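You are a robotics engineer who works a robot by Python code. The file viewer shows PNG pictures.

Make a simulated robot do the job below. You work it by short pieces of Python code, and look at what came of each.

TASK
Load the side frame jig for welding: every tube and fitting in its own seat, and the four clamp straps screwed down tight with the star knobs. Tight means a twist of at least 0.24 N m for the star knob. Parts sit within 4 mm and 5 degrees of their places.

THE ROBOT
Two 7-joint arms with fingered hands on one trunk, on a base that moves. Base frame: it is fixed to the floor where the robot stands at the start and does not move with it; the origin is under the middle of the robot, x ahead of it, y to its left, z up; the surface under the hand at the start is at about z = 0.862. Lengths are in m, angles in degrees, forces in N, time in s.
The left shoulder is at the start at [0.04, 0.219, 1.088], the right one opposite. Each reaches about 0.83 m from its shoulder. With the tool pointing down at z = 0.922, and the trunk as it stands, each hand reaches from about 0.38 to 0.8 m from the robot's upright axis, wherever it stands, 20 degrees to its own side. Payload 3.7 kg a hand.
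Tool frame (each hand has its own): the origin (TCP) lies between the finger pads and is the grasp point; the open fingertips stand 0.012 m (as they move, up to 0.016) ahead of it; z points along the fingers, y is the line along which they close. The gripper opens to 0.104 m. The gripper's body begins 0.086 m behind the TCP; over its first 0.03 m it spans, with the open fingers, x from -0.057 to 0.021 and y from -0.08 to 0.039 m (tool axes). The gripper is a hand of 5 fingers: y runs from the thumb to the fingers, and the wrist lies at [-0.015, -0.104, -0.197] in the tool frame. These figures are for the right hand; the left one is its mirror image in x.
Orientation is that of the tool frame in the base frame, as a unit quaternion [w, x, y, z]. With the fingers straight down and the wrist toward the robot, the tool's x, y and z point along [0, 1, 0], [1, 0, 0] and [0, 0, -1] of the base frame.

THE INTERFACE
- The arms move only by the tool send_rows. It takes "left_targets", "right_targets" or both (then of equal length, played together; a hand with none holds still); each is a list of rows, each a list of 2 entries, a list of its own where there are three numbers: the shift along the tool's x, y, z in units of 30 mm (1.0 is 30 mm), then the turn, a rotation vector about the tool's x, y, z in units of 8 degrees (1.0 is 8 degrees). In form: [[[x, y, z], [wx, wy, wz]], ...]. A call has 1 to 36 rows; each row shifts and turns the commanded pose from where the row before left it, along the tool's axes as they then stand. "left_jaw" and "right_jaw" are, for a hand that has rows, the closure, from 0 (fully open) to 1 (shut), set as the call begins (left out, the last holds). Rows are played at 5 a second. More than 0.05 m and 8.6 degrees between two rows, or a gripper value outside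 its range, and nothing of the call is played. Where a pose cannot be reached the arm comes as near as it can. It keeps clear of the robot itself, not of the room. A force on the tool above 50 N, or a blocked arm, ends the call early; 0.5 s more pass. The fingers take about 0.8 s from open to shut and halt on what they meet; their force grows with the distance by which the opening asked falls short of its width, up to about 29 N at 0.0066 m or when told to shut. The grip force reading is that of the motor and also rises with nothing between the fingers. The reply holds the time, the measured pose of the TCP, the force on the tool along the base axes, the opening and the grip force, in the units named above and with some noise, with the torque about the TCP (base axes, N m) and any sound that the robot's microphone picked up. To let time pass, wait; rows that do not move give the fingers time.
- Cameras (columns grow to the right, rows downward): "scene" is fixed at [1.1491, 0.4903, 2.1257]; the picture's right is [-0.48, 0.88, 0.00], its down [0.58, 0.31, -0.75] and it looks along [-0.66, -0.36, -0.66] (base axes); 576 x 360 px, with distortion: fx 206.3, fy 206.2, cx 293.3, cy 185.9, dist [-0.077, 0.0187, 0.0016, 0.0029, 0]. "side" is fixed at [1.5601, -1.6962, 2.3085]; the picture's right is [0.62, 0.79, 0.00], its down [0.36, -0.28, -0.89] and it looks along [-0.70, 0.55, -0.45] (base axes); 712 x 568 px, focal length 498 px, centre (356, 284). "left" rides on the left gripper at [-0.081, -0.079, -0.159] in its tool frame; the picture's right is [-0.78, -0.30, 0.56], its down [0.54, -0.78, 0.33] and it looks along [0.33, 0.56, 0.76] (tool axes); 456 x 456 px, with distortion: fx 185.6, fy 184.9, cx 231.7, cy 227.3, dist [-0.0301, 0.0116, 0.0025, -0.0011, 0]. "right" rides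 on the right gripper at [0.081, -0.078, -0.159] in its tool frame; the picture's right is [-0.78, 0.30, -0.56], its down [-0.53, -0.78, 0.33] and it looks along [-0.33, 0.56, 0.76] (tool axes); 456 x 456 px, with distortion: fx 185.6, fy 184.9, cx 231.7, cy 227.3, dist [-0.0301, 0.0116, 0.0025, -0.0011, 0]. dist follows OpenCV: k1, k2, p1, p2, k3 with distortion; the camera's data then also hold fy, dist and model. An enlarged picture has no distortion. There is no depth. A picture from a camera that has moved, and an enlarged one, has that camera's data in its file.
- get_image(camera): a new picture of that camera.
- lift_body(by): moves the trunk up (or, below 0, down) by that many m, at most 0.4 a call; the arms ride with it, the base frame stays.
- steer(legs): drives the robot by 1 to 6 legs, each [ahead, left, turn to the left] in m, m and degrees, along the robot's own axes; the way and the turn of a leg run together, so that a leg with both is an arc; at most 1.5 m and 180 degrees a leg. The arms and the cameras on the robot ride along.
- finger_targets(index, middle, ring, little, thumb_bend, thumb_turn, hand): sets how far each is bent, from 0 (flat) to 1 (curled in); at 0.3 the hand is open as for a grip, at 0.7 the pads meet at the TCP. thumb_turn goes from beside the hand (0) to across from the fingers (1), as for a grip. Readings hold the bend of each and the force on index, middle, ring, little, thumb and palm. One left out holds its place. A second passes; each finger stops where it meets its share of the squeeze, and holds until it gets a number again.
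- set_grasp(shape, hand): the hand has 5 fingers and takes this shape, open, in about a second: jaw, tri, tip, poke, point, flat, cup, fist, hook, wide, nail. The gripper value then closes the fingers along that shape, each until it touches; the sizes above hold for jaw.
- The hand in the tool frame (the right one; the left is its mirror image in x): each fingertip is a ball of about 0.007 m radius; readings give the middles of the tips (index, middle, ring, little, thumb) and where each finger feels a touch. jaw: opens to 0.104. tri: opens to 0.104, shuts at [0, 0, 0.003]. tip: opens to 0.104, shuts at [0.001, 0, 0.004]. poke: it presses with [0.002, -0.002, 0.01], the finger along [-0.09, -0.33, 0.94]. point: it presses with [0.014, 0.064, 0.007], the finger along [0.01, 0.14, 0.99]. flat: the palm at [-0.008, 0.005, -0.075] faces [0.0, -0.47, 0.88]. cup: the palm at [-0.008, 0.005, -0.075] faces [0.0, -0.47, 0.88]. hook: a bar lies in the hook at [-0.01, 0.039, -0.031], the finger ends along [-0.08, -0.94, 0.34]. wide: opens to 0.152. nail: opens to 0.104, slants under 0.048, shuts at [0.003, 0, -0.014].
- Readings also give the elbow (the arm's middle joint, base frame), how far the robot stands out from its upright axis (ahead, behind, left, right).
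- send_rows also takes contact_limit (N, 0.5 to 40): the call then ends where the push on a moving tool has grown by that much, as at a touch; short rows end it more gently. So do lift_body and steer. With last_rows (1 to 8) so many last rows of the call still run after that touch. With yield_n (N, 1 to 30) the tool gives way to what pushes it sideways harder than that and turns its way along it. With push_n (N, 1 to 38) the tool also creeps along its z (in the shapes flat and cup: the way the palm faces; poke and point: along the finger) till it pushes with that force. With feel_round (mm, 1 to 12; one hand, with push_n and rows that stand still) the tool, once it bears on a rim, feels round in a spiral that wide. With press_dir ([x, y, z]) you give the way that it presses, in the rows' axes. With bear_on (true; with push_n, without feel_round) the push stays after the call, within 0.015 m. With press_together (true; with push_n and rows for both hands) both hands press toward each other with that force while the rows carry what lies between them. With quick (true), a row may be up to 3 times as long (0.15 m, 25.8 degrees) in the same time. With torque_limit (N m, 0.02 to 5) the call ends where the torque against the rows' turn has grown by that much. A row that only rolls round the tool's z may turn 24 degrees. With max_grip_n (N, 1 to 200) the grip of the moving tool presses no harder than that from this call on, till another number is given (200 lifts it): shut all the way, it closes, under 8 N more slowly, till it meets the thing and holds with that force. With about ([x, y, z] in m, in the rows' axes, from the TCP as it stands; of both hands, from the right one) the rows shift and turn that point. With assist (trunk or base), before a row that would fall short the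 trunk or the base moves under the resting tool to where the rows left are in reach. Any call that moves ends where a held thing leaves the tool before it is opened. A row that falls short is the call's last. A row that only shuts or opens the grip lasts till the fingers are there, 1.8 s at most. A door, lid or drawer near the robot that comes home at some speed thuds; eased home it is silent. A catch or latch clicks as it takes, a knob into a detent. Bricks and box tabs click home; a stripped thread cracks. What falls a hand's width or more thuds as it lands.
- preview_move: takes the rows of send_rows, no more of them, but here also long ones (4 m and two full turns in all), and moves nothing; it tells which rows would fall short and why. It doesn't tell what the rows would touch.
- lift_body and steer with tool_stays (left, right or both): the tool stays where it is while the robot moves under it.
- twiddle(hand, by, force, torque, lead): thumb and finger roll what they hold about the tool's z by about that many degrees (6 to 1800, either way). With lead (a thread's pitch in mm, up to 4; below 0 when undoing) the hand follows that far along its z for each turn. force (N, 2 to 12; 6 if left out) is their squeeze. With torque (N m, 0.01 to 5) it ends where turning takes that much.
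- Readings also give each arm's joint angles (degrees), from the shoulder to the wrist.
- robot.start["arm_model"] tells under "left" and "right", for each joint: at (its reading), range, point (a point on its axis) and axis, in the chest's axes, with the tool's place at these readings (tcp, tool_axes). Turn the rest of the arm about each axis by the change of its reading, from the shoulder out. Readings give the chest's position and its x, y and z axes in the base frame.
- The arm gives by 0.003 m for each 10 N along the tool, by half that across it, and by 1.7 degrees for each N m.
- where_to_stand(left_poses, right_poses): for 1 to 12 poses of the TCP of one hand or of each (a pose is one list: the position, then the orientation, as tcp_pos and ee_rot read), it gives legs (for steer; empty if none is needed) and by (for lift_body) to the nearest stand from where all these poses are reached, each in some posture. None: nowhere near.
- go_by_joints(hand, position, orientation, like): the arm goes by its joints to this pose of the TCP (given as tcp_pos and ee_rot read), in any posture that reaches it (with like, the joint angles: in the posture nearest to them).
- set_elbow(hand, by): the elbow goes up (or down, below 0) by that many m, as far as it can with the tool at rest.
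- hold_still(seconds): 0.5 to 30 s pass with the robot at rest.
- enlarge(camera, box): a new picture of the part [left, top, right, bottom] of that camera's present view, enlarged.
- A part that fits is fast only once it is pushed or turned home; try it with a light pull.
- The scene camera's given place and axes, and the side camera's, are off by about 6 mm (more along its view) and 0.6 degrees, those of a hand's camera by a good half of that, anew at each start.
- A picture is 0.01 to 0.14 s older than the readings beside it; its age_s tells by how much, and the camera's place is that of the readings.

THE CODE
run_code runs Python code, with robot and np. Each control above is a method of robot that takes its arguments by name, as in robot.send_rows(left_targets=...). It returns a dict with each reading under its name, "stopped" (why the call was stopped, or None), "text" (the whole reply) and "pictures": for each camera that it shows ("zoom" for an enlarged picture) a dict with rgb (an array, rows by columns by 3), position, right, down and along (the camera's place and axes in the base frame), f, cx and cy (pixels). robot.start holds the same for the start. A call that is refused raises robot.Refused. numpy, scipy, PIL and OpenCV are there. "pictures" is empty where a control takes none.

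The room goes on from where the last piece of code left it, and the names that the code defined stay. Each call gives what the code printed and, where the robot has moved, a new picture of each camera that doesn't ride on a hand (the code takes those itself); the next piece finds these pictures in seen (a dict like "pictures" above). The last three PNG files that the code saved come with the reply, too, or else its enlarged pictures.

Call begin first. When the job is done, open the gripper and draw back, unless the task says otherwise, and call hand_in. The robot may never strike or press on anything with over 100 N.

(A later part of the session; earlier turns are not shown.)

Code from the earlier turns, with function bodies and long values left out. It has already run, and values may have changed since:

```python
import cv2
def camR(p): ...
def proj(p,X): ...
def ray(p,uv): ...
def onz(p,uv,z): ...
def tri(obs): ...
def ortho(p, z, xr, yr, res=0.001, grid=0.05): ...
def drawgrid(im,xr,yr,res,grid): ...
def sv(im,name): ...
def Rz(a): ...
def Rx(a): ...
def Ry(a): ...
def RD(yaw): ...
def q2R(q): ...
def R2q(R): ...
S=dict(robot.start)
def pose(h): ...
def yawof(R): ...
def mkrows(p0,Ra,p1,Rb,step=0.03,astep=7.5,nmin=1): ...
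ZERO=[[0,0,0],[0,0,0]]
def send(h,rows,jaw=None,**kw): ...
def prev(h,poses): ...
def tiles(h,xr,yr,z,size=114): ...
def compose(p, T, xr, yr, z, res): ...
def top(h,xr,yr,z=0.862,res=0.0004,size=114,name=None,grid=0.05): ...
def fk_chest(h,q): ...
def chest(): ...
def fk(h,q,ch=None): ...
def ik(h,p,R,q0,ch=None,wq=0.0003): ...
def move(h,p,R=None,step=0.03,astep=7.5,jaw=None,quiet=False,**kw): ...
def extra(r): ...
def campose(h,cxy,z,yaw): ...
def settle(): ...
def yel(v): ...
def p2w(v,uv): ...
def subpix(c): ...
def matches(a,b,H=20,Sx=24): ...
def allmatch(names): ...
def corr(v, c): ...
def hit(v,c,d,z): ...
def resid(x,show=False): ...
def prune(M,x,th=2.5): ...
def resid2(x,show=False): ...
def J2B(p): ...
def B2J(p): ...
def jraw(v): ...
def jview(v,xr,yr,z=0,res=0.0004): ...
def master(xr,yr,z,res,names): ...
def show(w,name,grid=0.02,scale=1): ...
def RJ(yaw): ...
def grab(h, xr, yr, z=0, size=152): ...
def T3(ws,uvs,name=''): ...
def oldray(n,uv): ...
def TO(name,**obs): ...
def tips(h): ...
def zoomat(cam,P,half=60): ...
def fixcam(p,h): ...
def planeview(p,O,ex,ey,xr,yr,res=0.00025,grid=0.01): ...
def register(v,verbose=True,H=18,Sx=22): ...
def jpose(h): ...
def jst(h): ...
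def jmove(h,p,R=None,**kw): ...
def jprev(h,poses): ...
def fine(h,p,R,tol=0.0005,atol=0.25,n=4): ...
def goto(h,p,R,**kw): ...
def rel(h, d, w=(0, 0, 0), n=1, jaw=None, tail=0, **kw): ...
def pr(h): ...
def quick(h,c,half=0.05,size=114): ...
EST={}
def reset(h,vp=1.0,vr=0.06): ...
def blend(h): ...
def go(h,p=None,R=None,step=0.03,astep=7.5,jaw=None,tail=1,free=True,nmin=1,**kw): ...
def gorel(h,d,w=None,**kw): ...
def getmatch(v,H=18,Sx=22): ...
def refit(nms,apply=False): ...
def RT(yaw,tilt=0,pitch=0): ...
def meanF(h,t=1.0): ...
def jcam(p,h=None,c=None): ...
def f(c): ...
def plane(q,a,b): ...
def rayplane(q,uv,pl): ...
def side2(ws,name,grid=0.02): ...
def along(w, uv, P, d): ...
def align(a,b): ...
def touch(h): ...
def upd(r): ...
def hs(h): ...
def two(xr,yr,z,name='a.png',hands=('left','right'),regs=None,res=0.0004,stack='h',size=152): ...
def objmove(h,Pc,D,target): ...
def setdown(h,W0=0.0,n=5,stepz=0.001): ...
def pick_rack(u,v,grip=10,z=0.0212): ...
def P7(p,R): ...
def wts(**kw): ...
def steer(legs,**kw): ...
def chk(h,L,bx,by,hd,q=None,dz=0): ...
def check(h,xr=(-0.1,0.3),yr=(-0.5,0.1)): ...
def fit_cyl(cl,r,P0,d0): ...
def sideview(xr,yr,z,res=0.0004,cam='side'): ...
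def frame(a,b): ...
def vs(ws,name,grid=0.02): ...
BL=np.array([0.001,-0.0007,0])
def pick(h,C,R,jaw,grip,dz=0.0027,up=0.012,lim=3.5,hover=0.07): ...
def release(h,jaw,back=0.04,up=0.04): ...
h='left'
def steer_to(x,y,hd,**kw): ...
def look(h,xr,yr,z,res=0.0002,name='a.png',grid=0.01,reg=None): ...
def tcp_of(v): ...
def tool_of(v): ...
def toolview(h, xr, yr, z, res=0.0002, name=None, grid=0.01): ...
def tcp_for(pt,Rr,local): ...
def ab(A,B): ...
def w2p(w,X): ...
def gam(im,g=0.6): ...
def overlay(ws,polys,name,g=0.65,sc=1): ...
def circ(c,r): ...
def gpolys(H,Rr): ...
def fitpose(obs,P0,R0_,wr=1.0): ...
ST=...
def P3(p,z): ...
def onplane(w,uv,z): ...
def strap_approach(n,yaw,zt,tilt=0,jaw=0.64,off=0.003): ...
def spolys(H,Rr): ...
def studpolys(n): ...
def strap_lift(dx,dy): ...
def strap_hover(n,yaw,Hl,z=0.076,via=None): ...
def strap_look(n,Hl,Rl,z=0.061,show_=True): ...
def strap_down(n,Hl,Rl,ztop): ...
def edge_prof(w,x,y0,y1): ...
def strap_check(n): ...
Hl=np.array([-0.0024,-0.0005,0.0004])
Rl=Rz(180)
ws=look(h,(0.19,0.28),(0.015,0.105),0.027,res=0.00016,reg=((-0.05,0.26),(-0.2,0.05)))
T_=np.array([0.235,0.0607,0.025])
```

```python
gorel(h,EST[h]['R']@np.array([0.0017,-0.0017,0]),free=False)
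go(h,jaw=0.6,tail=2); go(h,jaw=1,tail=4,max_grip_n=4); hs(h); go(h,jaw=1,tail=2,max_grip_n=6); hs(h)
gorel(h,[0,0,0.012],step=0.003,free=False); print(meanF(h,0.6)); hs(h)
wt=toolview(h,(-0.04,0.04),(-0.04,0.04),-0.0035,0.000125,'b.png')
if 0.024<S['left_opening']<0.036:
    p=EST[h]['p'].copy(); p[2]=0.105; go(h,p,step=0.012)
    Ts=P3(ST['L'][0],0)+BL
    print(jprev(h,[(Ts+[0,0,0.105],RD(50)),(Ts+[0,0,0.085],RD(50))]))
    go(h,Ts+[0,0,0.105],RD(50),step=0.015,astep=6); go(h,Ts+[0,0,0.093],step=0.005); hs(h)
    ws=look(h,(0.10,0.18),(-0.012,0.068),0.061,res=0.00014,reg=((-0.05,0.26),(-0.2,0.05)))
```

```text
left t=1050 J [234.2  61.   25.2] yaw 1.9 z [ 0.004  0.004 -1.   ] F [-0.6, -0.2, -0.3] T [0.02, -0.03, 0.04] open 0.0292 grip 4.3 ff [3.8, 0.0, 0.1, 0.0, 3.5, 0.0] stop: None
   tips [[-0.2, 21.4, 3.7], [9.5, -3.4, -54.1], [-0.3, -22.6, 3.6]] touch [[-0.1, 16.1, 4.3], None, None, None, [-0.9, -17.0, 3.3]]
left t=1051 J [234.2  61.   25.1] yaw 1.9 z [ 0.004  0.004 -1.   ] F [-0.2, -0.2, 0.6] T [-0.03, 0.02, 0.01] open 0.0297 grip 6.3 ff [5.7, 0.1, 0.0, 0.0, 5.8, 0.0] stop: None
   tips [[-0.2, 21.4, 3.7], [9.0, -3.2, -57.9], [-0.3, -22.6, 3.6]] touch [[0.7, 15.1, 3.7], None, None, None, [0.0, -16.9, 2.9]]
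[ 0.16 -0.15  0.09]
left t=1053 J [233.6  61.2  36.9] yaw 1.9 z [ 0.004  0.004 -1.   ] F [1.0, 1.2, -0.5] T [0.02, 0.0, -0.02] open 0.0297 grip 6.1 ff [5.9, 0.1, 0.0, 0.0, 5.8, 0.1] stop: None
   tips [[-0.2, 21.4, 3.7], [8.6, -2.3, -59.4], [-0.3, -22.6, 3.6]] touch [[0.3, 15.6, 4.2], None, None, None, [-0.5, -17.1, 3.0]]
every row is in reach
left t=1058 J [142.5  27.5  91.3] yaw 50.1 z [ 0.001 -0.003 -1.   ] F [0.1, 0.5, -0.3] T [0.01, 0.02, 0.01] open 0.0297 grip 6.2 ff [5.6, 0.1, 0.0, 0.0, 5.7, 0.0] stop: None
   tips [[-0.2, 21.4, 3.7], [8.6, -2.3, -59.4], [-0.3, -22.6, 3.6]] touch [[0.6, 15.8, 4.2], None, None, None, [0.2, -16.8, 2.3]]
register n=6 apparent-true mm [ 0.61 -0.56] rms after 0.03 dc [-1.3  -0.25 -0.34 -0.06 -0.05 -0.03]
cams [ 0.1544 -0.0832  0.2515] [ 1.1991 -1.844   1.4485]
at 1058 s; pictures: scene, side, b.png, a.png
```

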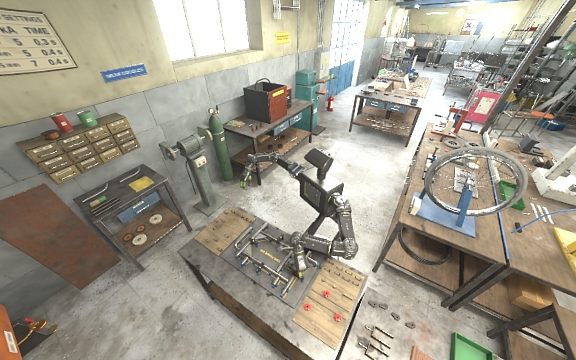

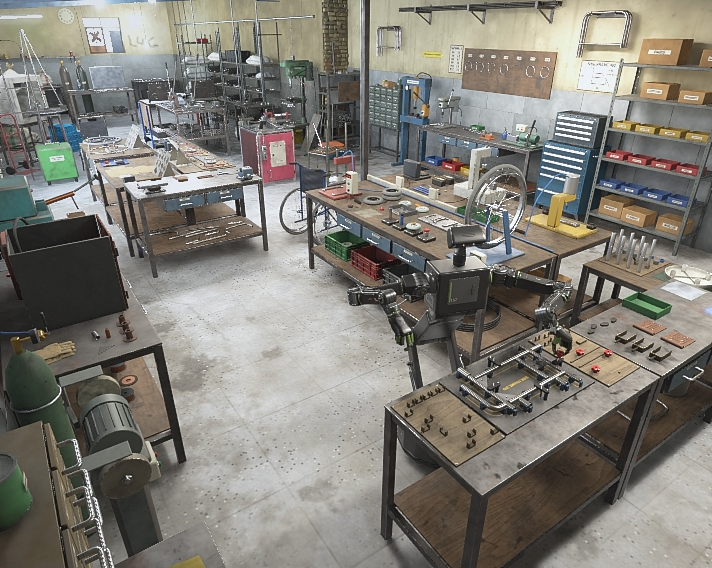

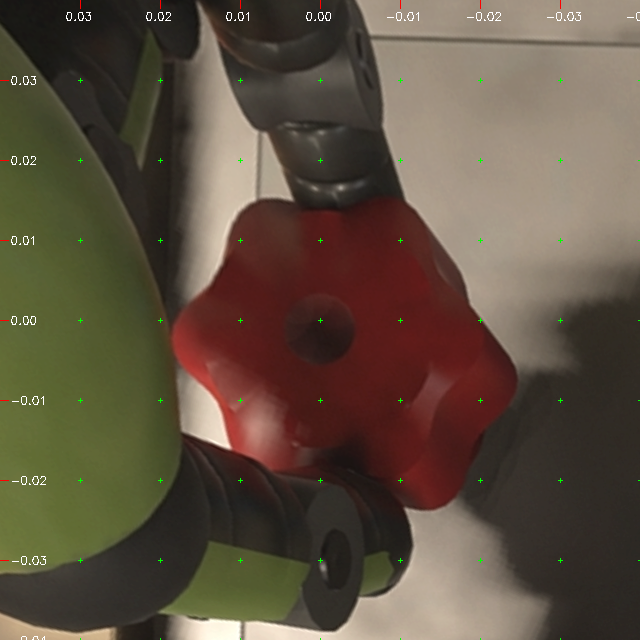

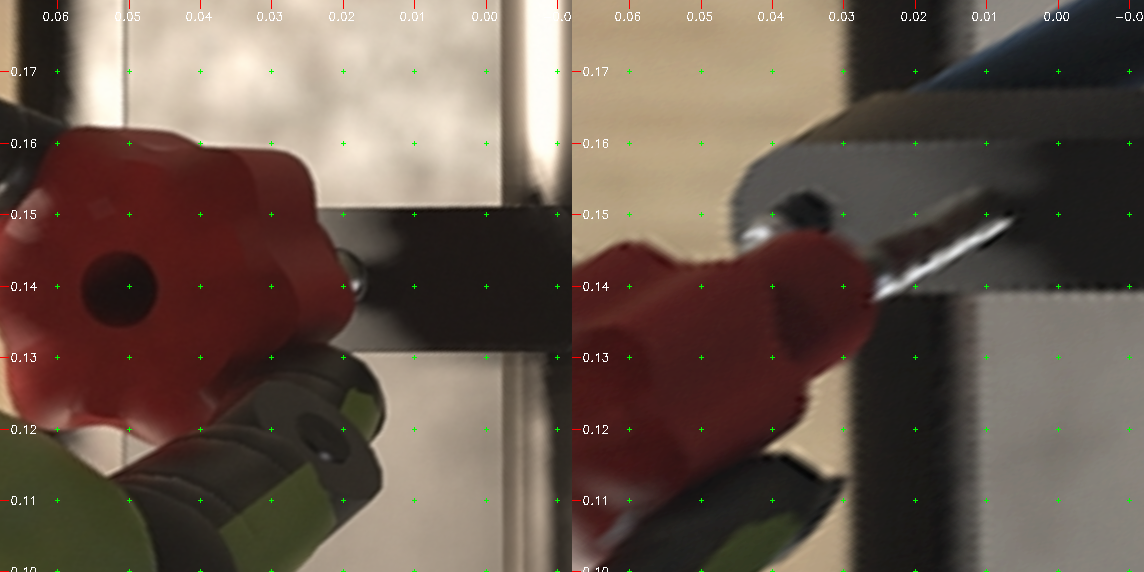

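```python
def kpolys(H,Rr,ph=0.0):
    t=np.linspace(0,2*np.pi,73)[:-1]; r=0.018+0.002*np.cos(6*(t-np.radians(ph)))
    star=np.c_[r*np.cos(t),r*np.sin(t),0*t]
    return [(H+circ([0,0,0],0.0043)@Rr.T,(0,255,0)),(H+(star+[0,0,0.002])@Rr.T,(0,255,0)),(H+(star+[0,0,0.013])@Rr.T,(255,255,0)),(H+circ([0,0,0.0282],0.0085)@Rr.T,(0,255,255))]
def knob_look(n,Kl,z=0.075,name='a.png'):
    c=np.array(ST[n][0]); ws=look(h,(c[0]-0.04,c[0]+0.04),(c[1]-0.04,c[1]+0.045),z,res=0.00015,reg=((-0.05,0.26),(max(-0.47,c[1]-0.2),min(0.05,c[1]+0.2))))
    Pt,Rt=tool_of(ws[0]['v']); Hk=Pt+Rt@Kl; print('tool',Pt,yawof(Rt),'knob top',Hk,'off',(Hk[:2]-c)*1e3)
    overlay(ws,kpolys(Hk,Rt)+studpolys(n)[:1],name,g=0.6,sc=1.25); return ws,Pt,Rt
Kl=np.array([0.0,-0.001,-0.0035])
gorel(h,[-0.002,0.0008,-0.003],free=False); hs(h)
ws,Pt,Rt=knob_look('L',Kl)
```

```text
left t=1059 J [139.5  28.6  90.6] yaw 50.1 z [ 0.001 -0.003 -1.   ] F [-0.8, -0.5, -1.0] T [-0.02, -0.03, -0.01] open 0.0297 grip 6.4 ff [5.6, 0.0, 0.0, 0.0, 5.7, 0.1] stop: None
   tips [[-0.2, 21.4, 3.7], [8.6, -2.3, -59.4], [-0.3, -22.6, 3.6]] touch [[0.2, 16.3, 4.4], None, None, None, [-0.3, -16.8, 3.9]]
register n=5 apparent-true mm [ 0.01 -0.46] rms after 0.03 dc [-0.99 -0.92 -0.51 -0.02 -0.03  0.03]
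cams [ 0.1512 -0.0827  0.2493] [ 1.1991 -1.844   1.4485]
tool [0.1403 0.0282 0.0901] 50.11526846882397 knob top [0.1396 0.0274 0.0936] off [-0.6738 -0.5876]
at 1059 s; pictures: scene, side, a.png
```

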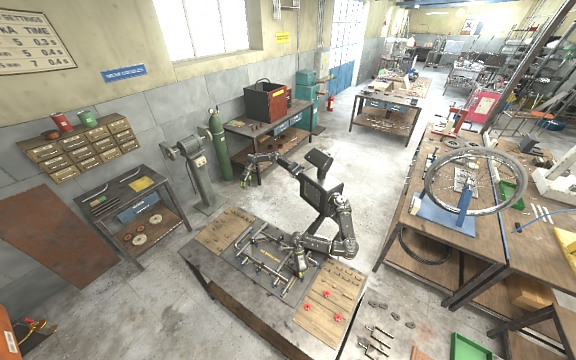

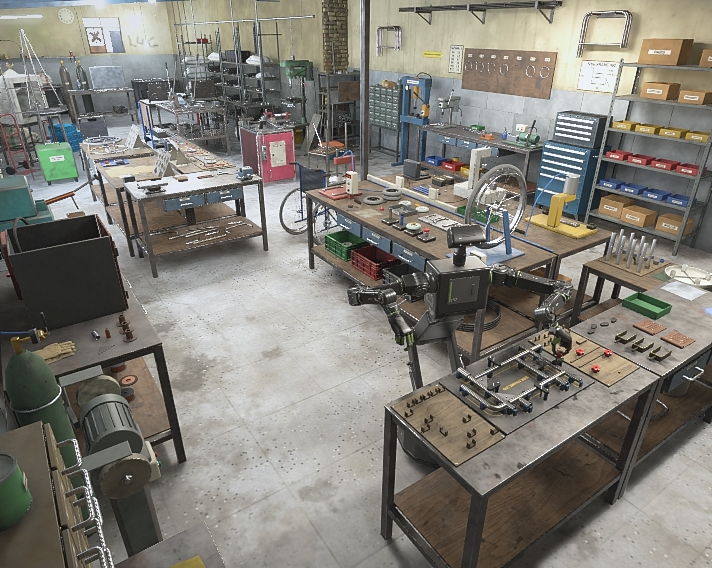

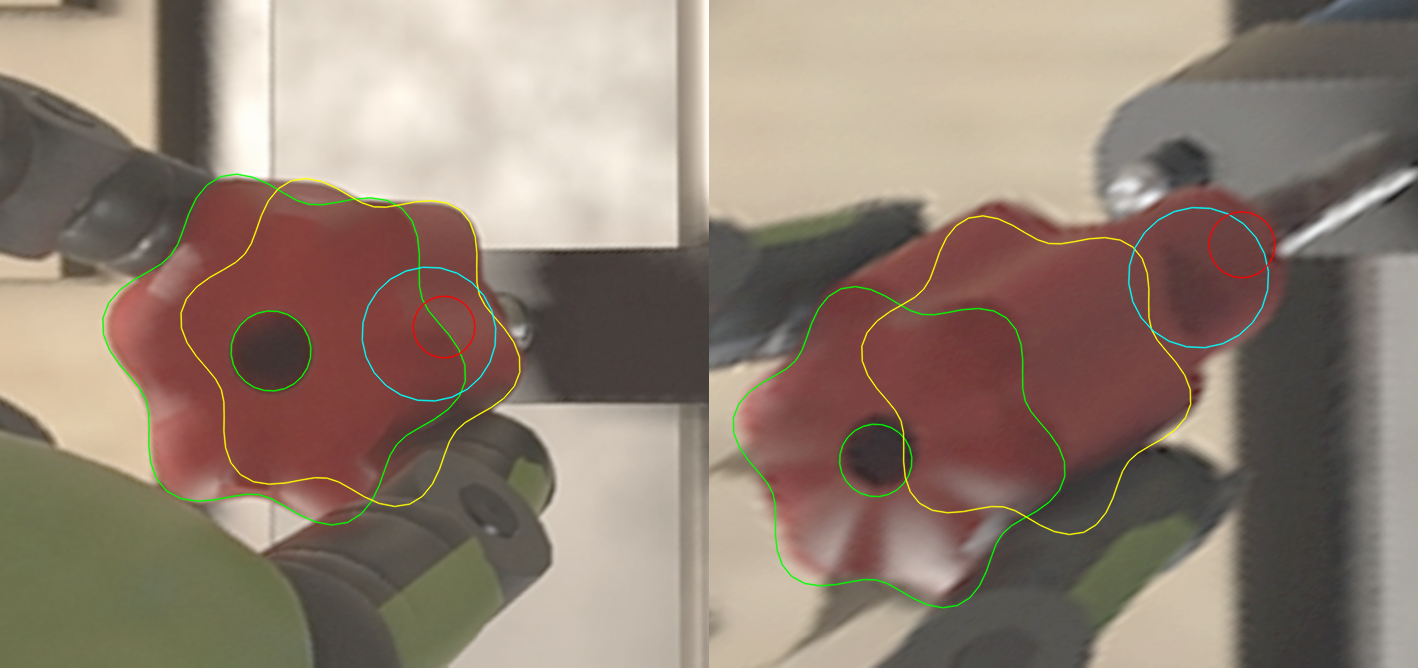

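```python
gorel(h,[0.0004,0.0004,0],free=False,tail=0)
ok=gorel(h,[0,0,-0.018],step=0.001,free=False,contact_limit=2.0); hs(h); print(ok,meanF(h,0.6))
ws,Pt,Rt=knob_look('L',Kl+[0,0,0.0006])
```

```text
NOTE: stopped in row 13 (left hand): the force on the tool changed by as much as was asked; the commanded pose now lies on the row's line, as far along as the tool got
left t=1063 J [139.2  28.3  78.8] yaw 50.1 z [ 0.001 -0.003 -1.   ] F [-0.6, 0.5, 0.2] T [0.0, 0.02, 0.04] open 0.0274 grip 6.0 ff [5.6, 0.0, 0.0, 0.1, 5.9, 0.0] stop: stopped in row 13 (left hand): the force on the tool changed by as much as was asked; the commanded pose now lies on the row's line, as far along as the tool got
   tips [[-0.2, 21.4, 3.7], [8.6, -2.3, -59.4], [0.5, -23.7, 2.2]] touch [[-0.3, 15.5, 3.4], None, None, None, [-0.3, -16.3, 3.9]]
False [-0.12  0.31  0.15]
register n=3 apparent-true mm [-0.84 -0.68] rms after 0.02 dc [-0.39 -1.12  0.19  0.02 -0.01  0.  ]
cams [ 0.1528 -0.0828  0.2389] [ 1.1991 -1.844   1.4485]
tool [0.1415 0.0281 0.0797] 50.10788863326266 knob top [0.1408 0.0273 0.0826] off [ 0.5488 -0.6853]
at 1063 s; pictures: scene, side, a.png
```

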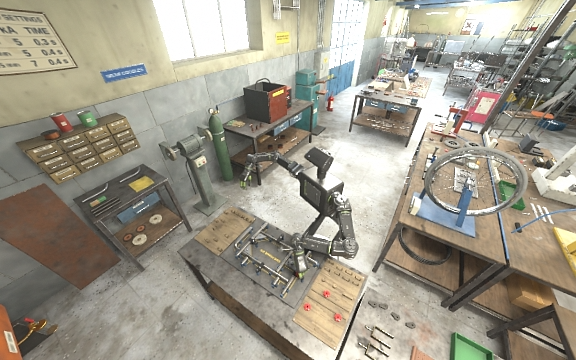

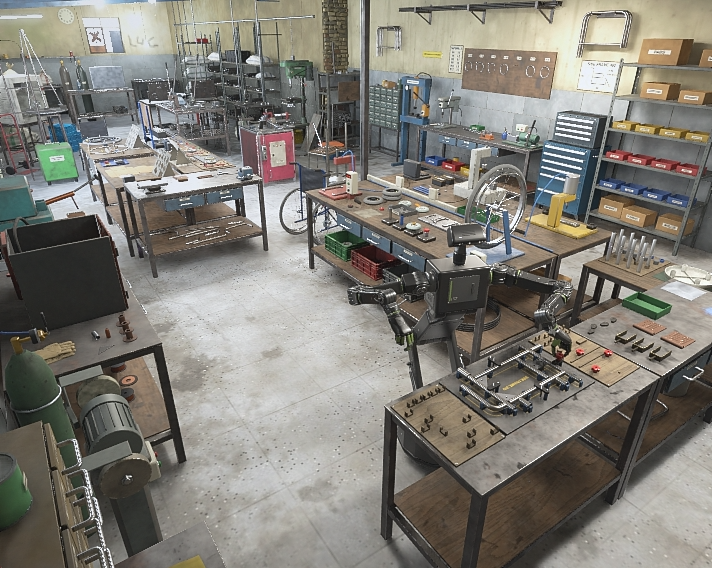

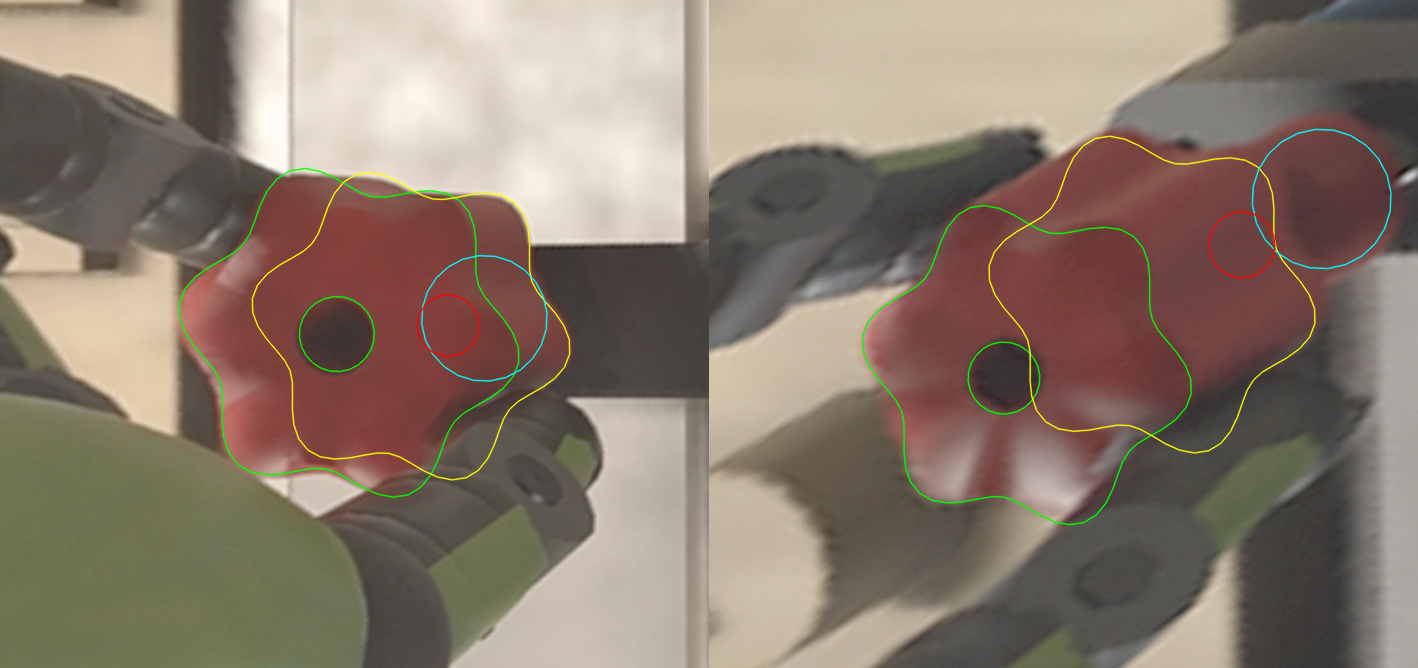

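```python
def turn(deg,step=8.0,tail=1,jaw=None,dz=0.0,**kw):
    n=int(np.ceil(abs(deg)/step)); rows=[[[0,0,dz/n/0.03],[0,0,deg/n/8]]]*n+[ZERO]*tail
    r=send(h,rows,jaw,**kw); ex=extra(r)
    if ex: print('NOTE:',ex[:400])
    return r
n=23; rows=[[[0,0,0],[0,0,180/n/8]]]*n
print(robot.preview_move(left_targets=rows)['text'][:400])
print(S["left joints allow a turn about the tool's z of"])
r=turn(170,about=[0,-0.001,0],push_n=2.5,torque_limit=0.15); hs(h); print(S['left_joint angles'],S['left_elbow']); r=upd(robot.hold_still(seconds=0.6)); print(r['text'][:700])
```

```text
every row is in reach
left fingertips at the last pose, as now bent (base frame): [[0.606, 0.226, 0.935], [0.629, 0.237, 0.998], [0.641, 0.227, 1.004], [0.651, 0.22, 1.009], [0.636, 0.258, 0.936]]
[270.0, -60.0]
left t=1068 J [138.8  26.2  76.6] yaw -120.1 z [ 0.001 -0.004 -1.   ] F [2.5, 0.8, 0.5] T [-0.02, -0.05, 0.01] open 0.0277 grip 6.1 ff [5.0, 0.0, 0.0, 0.1, 6.9, 0.1] stop: None
   tips [[-0.2, 21.4, 3.7], [8.6, -2.3, -59.4], [0.5, -23.7, 2.2]] touch [[0.1, 16.4, 3.5], None, None, None, [-0.5, -18.1, 3.3]]
[76.0, 58.2, -73.9, 72.5, 118.9, -89.4, -86.9] [0.4385, 0.4789, 1.1305]
clock: 1068.9
left_tcp_pos: [0.6189, 0.2391, 0.937]
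left_ee_rot: [0.002, 0.957, -0.289, 0.002]
left_wrist_force: [2.5, 1.1, 2.3]
left_mean force: [2.31, 0.97, 2.21]
left_torque: [0.0, -0.01, 0.04]
left_opening: 0.0277
left_grip_force: 6.0
left_shape: tip
left_bend: [0.59, 1.0, 1.0, 1.0, 0.59, 1.0]
left_finger forces: [5.1, 0.1, 0.0, 0.1, 7.1, 0.0]
left_fingertips: [[-0.0002, 0.0214, 0.0037], [0.0086, -0.0023, -0.0594], [0.0254, -0.0044, -0.0644], [0.0368, -0.0054, -0.0705], [0.0005, -0.0237, 0.0022]]
left_touch: [[0.0005, 0.0161, 0.0039], -, -, -, [0.0, -0.0181, 0.0026]]
left_joint angles: [76.0, 58.2, -74.0, 72.5, 118.9, -89.4, -86.8]
left_elbow: [0.4417, 0.4791, 1.1327]
right_tcp_pos: [0.2
at 1069 s; pictures: scene, side
```

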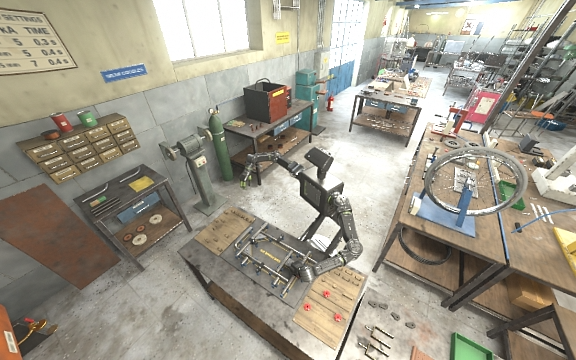

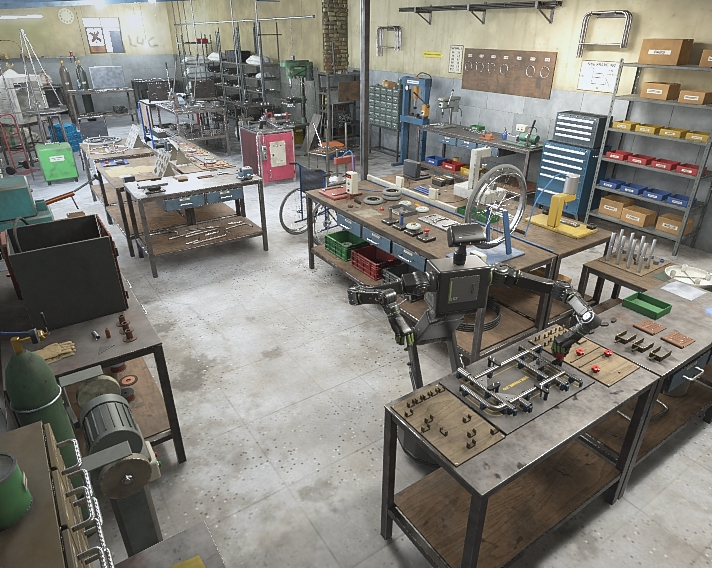

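```python
reset(h); gorel(h,[0.0007,0.0004,0.0006],free=False); print(meanF(h,0.6)); hs(h)
ws,Pt,Rt=knob_look('L',Kl+[0,0,0.0006])
ok=gorel(h,[0,0,0.003],step=0.0006,free=False,contact_limit=2.0); print(ok,meanF(h,0.6)); hs(h)
```

```text
[ 0.39 -0.35  0.92]
left t=1070 J [139.2  26.3  76.7] yaw -120.0 z [ 0.001 -0.004 -1.   ] F [1.3, 1.2, 1.4] T [0.01, -0.05, 0.01] open 0.0278 grip 6.2 ff [5.9, 0.1, 0.0, 0.0, 6.0, 0.0] stop: None
   tips [[-0.2, 21.4, 3.7], [8.6, -2.3, -59.4], [0.5, -23.7, 2.2]] touch [[-0.6, 15.7, 4.3], None, None, None, [0.1, -17.8, 3.0]]
register n=22 apparent-true mm [ 1.52 -0.25] rms after 0.12 dc [ 2.03 -0.79 -1.7   0.03 -0.1  -0.02]
cams [0.1085 0.1363 0.237 ] [ 1.1991 -1.844   1.4485]
tool [0.1387 0.0279 0.0785] -119.92895018440723 knob top [0.1392 0.0288 0.0814] off [-1.0611  0.7667]
NOTE: stopped in row 4 (left hand): the force on the tool changed by as much as was asked; the commanded pose now lies on the row's line, as far along as the tool got
False [ 1.53  0.17 -0.63]
left t=1072 J [139.   26.5  77. ] yaw -120.0 z [ 0.001 -0.004 -1.   ] F [1.8, 1.0, 0.1] T [0.03, -0.04, -0.01] open 0.0276 grip 6.2 ff [5.3, 0.0, 0.0, 0.0, 6.4, 0.1] stop: None
   tips [[-0.2, 21.4, 3.7], [8.6, -2.3, -59.4], [0.5, -23.7, 2.2]] touch [[0.0, 16.8, 3.6], None, None, None, [-0.6, -18.0, 3.2]]
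at 1072 s; pictures: scene, side, a.png
```

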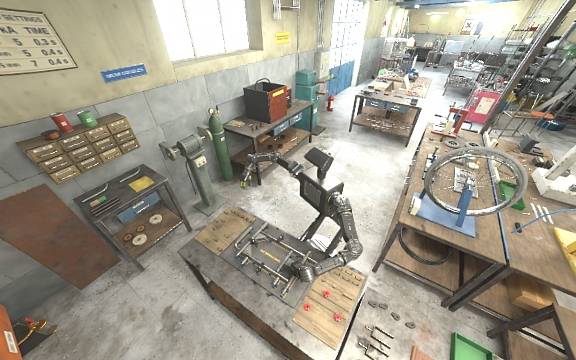

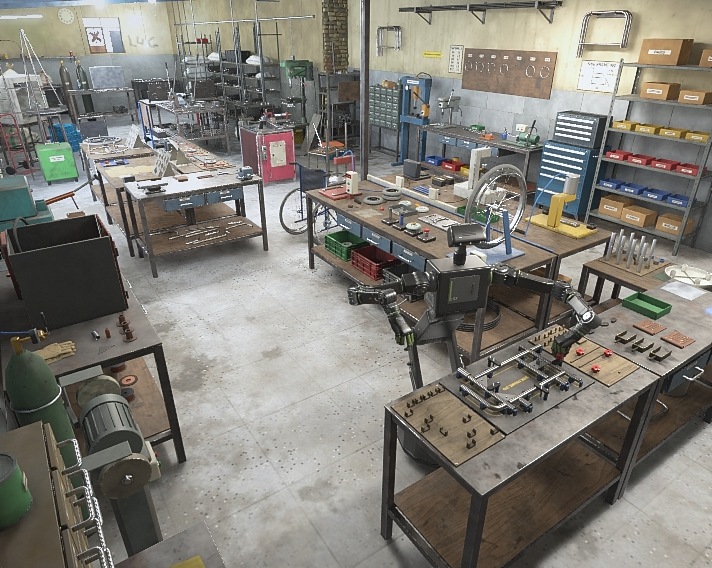

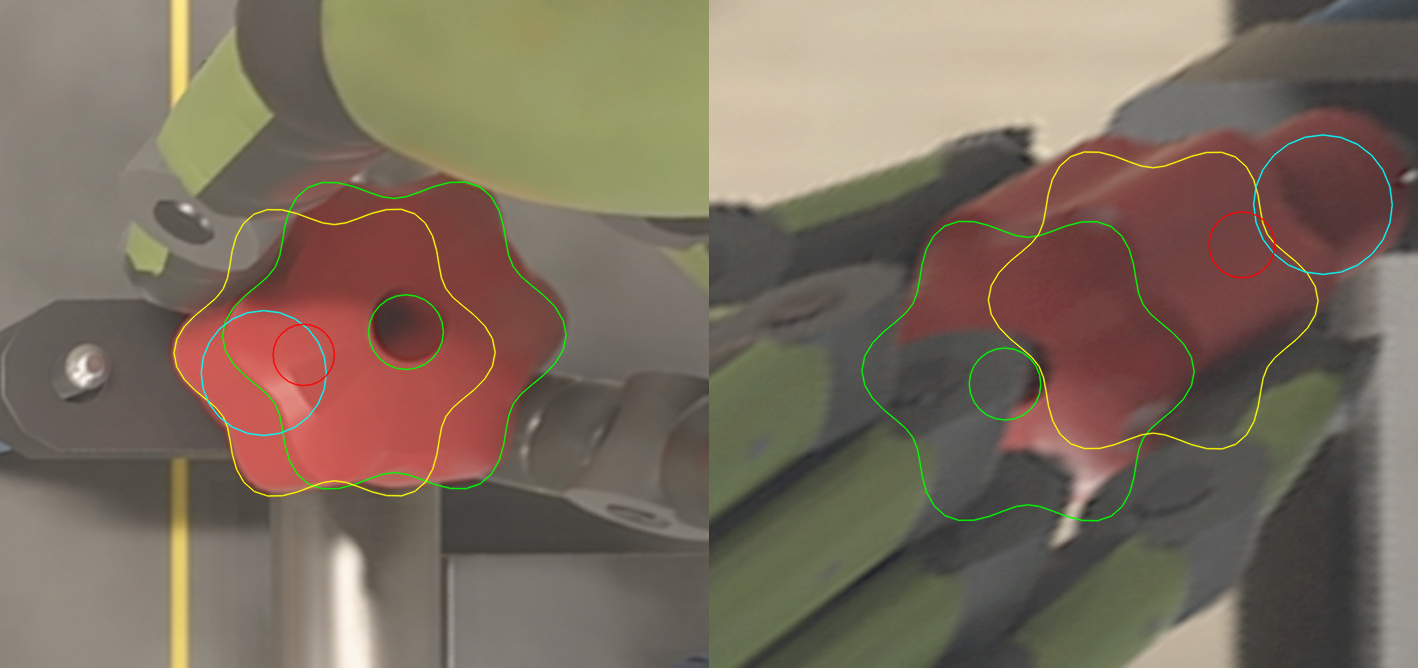

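```python
def knob_height(n,z0=0.08,name=None):
    c=np.array(ST[n][0]); w=sideview((c[0]-0.03,c[0]+0.03),(c[1]-0.03,c[1]+0.03),z0,res=0.00015)
    im=cv2.GaussianBlur(w['rgb'].astype(np.float32),(0,0),2); red=im[...,0]-0.5*(im[...,1]+im[...,2])
    # dark disc inside a red ring
    rr=np.hypot(*np.mgrid[-50:51,-50:51]); K=(rr<24)*-1.0/(rr<24).sum()+((rr>34)&(rr<48))*1.0/((rr>34)&(rr<48)).sum()
    sc=cv2.filter2D(red,-1,K.astype(np.float32)); sc[:90]=sc[-90:]=-99; sc[:,:90]=sc[:,-90:]=-99
    iy,ix=np.unravel_index(sc.argmax(),sc.shape); P=p2w(w,(ix,iy)); o=w['position']; g=(o[:2]-c)/(o[2]-z0)
    dzz=-(P-c)@g/(g@g); lat=np.cross(g/np.linalg.norm(g),P-c)
    if name: 
        im=gam(w['rgb'],0.7).copy(); cv2.circle(im,(int(ix),int(iy)),28,(0,255,0),1); sv(im,name)
    print('knob top z %.4f lateral %.1f score %.0f'%(z0+dzz,lat*1e3,sc.max())); return z0+dzz
def regrip(n,yaw,z,grip=6,step=14,meas=True,name=None):
    go(h,jaw=0.52,tail=2)
    y0=yawof(jpose(h)[1]); r=turn(y0-yaw,step=step,tail=1); reset(h)
    if r['stopped'] or 'short' in extra(r): return None
    zt=knob_height(n,name=name) if meas else None
    return zt
zt=regrip('L',60,0,name='b.png'); hs(h); print(S['left_joint angles'])
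wt=toolview(h,(-0.04,0.04),(-0.04,0.04),-0.0035,0.000125,'a.png')
```

```text
knob top z 0.0811 lateral 0.6 score 44
left t=1077 J [140.2  26.7  79.9] yaw 60.0 z [ 0.003 -0.007 -1.   ] F [0.3, 0.1, -0.1] T [0.02, 0.02, 0.02] open 0.05 grip 0.0 ff [0.1, 0.0, 0.1, 0.1, 0.1, 0.0] stop: None
   tips [[-0.2, 31.3, 3.9], [9.4, -4.6, -48.0], [-0.7, -33.0, 2.0]] touch [None, None, None, None, None]
[81.6, 51.3, -84.3, 104.9, 55.7, -114.5, 126.8]
at 1077 s; pictures: scene, side, b.png, a.png
```

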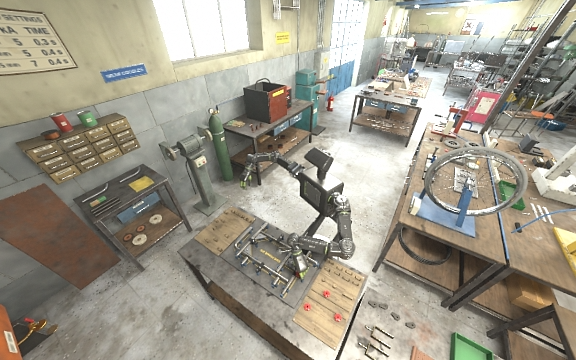

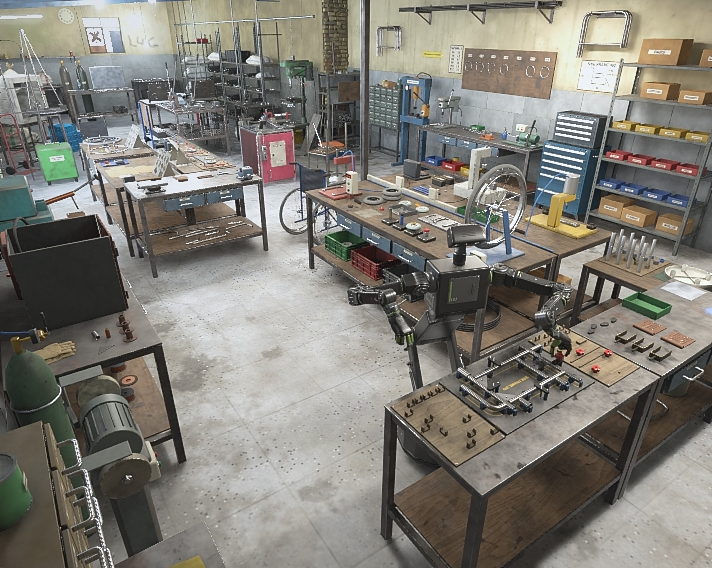

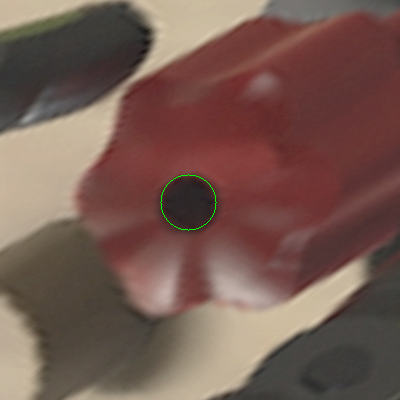

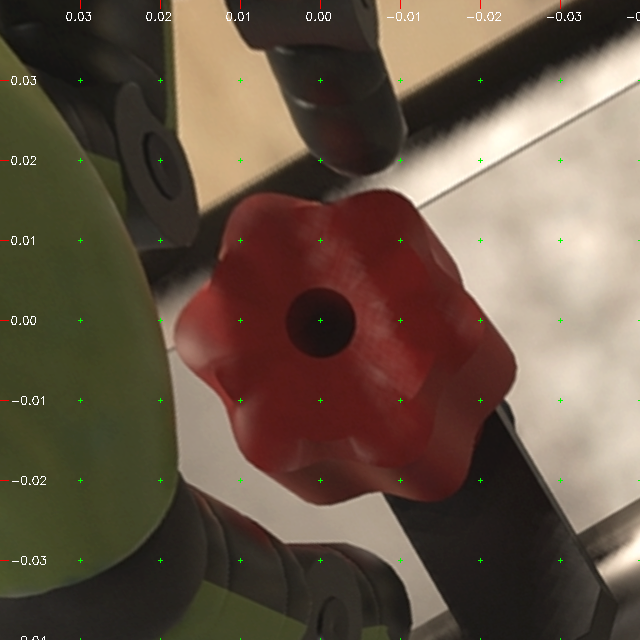

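```python
def tcen(n=2):
    L=[]
    for i in range(n):
        if i: settle()
        t=touch(h)
        if t[0] is not None and t[4] is not None: L.append((np.array(t[0])+np.array(t[4]))/2)
    return np.mean(L,0)*1e-3 if L else None
def stroke(deg=180,grip=6,lim=0.15,step=10,pitch=0.00125,**kw):
    go(h,jaw=0.6,tail=1); go(h,jaw=1,tail=3,max_grip_n=grip); c=tcen(); print('  grip open %.4f centre'%S['left_opening'],None if c is None else (c*1e3).round(1),'F',S['left_wrist_force'])
    if c is None: return None
    y0=yawof(jpose(h)[1]); r=turn(deg,step=step,dz=pitch*deg/360,about=[float(c[0])*0.5,float(c[1]),0],torque_limit=lim,**kw)
    p,R=jpose(h); print('  turned %.1f'%((y0-yawof(R))%360),'p',(p*1e3).round(1),'F',S['left_wrist_force'],'T',S['left_torque'],'ff',S['left_finger forces'],'stop',r['stopped']); reset(h)
    return r
gorel(h,EST[h]['R']@np.array([0.0008,0.0008,0.002]),free=False)
for i in range(2):
    r=stroke()
    if r is None or r['stopped']: break
    zt=regrip('L',60,0); jst(h)
wt=toolview(h,(-0.04,0.04),(-0.04,0.04),-0.0035,0.000125,'a.png')
```

```text
grip open 0.0298 centre [0.4 1.  3.4] F [-0.2, -0.5, -0.5]
  turned 180.1 p [140.4  29.1  78. ] F [1.2, -2.9, 0.7] T [0.02, -0.04, 0.08] ff [6.2, 0.0, 0.0, 0.1, 4.4, 0.0] stop None
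knob top z 0.0805 lateral 0.6 score 45
left t=1090 J [139.5  29.3  76.4] yaw 60.2 z [-0.003 -0.005 -1.   ] F [-0.1, -0.5, -0.2] T [0.01, 0.01, 0.0] open 0.0498 grip 0.0 ff [0.1, 0.1, 0.0, 0.1, 0.0, 0.1] stop: None
  grip open 0.0276 centre [-0.  -2.5  3.6] F [-0.2, -0.5, 0.1]
  turned 180.5 p [138.3  25.7  75.4] F [3.5, -2.1, 0.7] T [0.03, 0.01, 0.05] ff [4.9, 0.1, 0.1, 0.0, 5.7, 0.0] stop None
knob top z 0.0798 lateral 0.5 score 42
left t=1103 J [137.7  26.2  75.2] yaw 60.3 z [ 0.001 -0.002 -1.   ] F [-0.3, 0.0, 0.4] T [0.02, 0.0, 0.0] open 0.0503 grip 0.0 ff [0.0, 0.0, 0.1, 0.0, 0.0, 0.0] stop: None
at 1103 s; pictures: scene, side, a.png
```

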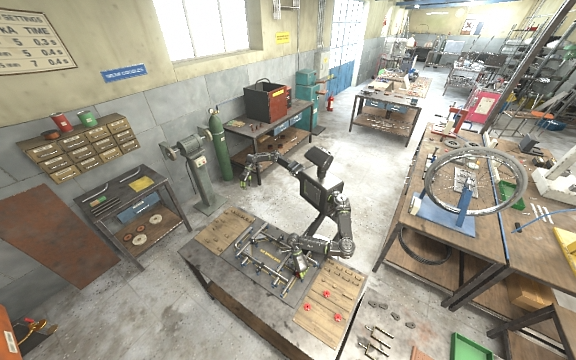

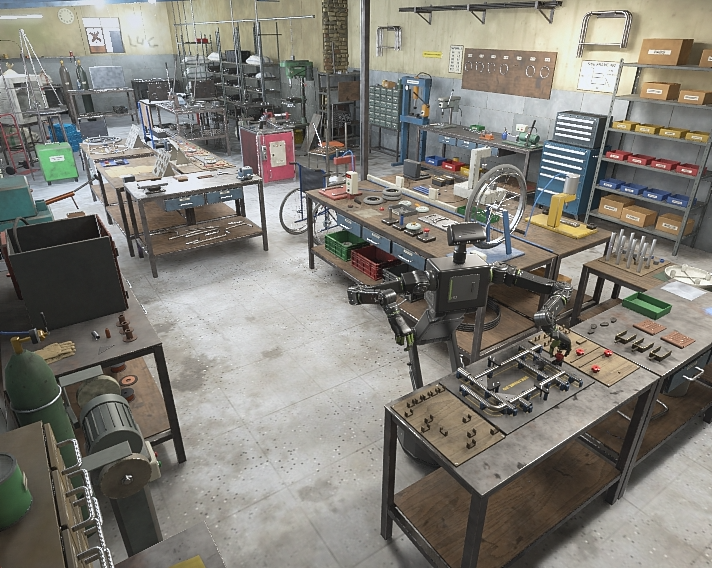

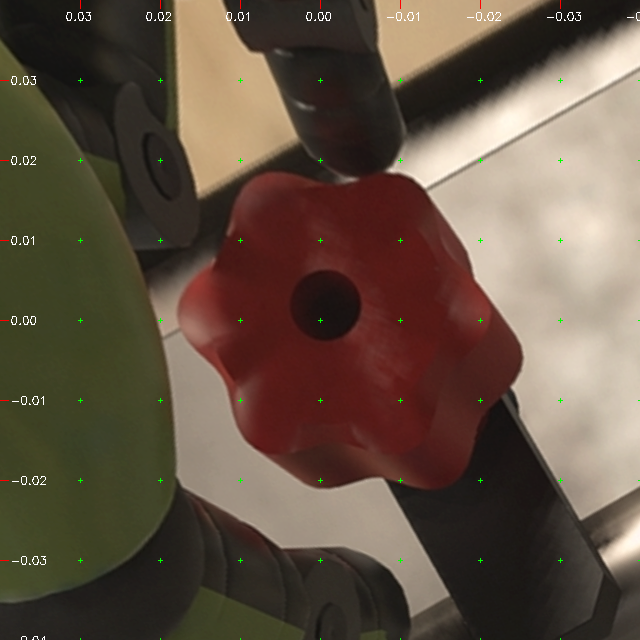

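```python
LASTC=np.zeros(3)
def stroke(deg=180,grip=6,lim=0.15,step=10,pitch=0.00125,**kw):
    global LASTC
    go(h,jaw=0.6,tail=1); go(h,jaw=1,tail=3,max_grip_n=grip); c=tcen(); print('  grip open %.4f centre'%S['left_opening'],None if c is None else (c*1e3).round(1),'F',S['left_wrist_force'])
    if c is None: return None
    LASTC=np.array([c[0]*0.5,c[1],0.0])
    y0=yawof(jpose(h)[1]); r=turn(deg,step=step,dz=pitch*deg/360,about=LASTC.tolist(),torque_limit=lim,**kw)
    p,R=jpose(h); print('  turned %.1f'%((y0-yawof(R))%360),'p',(p*1e3).round(1),'F',S['left_wrist_force'],'T',S['left_torque'],'ff',S['left_finger forces'],'stop',r['stopped']); reset(h)
    return r
def regrip(n,yaw,step=14,name=None,zoff=0.0035):
    go(h,jaw=0.52,tail=2)
    y0=yawof(jpose(h)[1]); r=turn(y0-yaw,step=step,tail=1,about=LASTC.tolist()); reset(h)
    if r['stopped'] or 'short' in extra(r): return None
    zt=knob_height(n,name=name); p,R=jpose(h)
    dz=np.clip(zt-zoff-p[2],-0.002,0.002)*0.6 if abs(zt-zoff-p[2])<0.005 else 0
    d=R@(LASTC-[0,-0.0005,0])*0.8+[0,0,dz]
    if np.linalg.norm(d)>0.0007: gorel(h,d,free=False,tail=0)
    return zt
gorel(h,EST[h]['R']@np.array([-0.0008,0.002,-0.0008]),free=False)
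for i in range(6):
    r=stroke()
    if r is None or r['stopped']: break
    zt=regrip('L',60)
    if zt is None: break
hs(h); r=upd(robot.hold_still(seconds=0.6)); print(S['left_torque'],S['left_mean force'])
```

```text
grip open 0.0311 centre [0.2 0.5 3.3] F [0.3, 0.3, -0.3]
  turned 179.7 p [140.9  27.9  77.7] F [0.9, -1.4, -0.2] T [0.0, 0.01, 0.04] ff [5.9, 0.1, 0.1, 0.0, 4.6, 0.0] stop None
knob top z 0.0791 lateral 0.6 score 45
  grip open 0.0294 centre [-0.  -0.9  3.3] F [-0.3, 0.5, -0.2]
  turned 179.7 p [139.2  26.6  76.2] F [2.1, -0.7, -0.3] T [0.0, -0.03, 0.04] ff [5.9, 0.1, 0.1, 0.0, 6.0, 0.1] stop None
knob top z 0.0786 lateral 0.6 score 45
  grip open 0.0299 centre [-0.2  0.2  3.7] F [0.1, 1.0, -0.5]
  turned 179.6 p [140.8  27.1  74.7] F [0.1, -0.9, -0.7] T [-0.01, -0.01, 0.01] ff [5.2, 0.0, 0.0, 0.0, 4.1, 0.0] stop None
knob top z 0.0779 lateral 0.6 score 46
  grip open 0.0287 centre [ 0.1 -0.8  3.6] F [0.1, -0.9, 1.1]
  turned 180.3 p [139.   27.   73.6] F [1.0, -2.7, -0.4] T [-0.06, 0.02, 0.03] ff [7.0, 0.0, 0.0, 0.0, 5.2, 0.0] stop None
knob top z 0.0772 lateral 0.7 score 42
  grip open 0.0309 centre [-0.6 -0.5  3.7] F [-0.1, 0.4, 0.1]
  turned 180.3 p [141.5  26.6  74. ] F [-0.9, -0.7, -1.0] T [0.0, 0.02, 0.03] ff [6.1, 0.1, 0.0, 0.1, 5.2, 0.0] stop None
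knob top z 0.0767 lateral 0.7 score 44
  grip open 0.0310 centre [ 0.1 -1.1  3.3] F [0.7, -0.9, 1.0]
NOTE: stopped in row 8 (left hand): the torque grew by the amount asked; the commanded pose is now the measured one
  turned 65.7 p [142.1  27.3  74.1] F [-1.8, 0.0, 0.2] T [-0.02, 0.0, 0.12] ff [5.8, 0.0, 0.1, 0.0, 6.9, 0.1] stop stopped in row 8 (left hand): the torque grew by the amount asked; the commanded pose is now the measured one
left t=1172 J [142.1  27.3  74.1] yaw -5.9 z [ 0.  0. -1.] F [-1.8, 0.0, 0.2] T [-0.02, 0.0, 0.12] open 0.0316 grip 6.1 ff [5.8, 0.0, 0.1, 0.0, 6.9, 0.1] stop: stopped in row 8 (left hand): the torque grew by the amount asked; the commanded pose is now the measured one
   tips [[-0.1, 20.8, 3.5], [8.7, -2.7, -58.8], [-1.2, -23.4, 2.5]] touch [[-0.4, 16.3, 3.7], None, None, None, [-0.5, -18.0, 3.4]]
[0.01, 0.01, 0.13] [-1.19, -0.66, -0.07]
at 1172 s; pictures: scene, side, 2468_zoom.png, 2477_zoom.png, 2485_zoom.png
```

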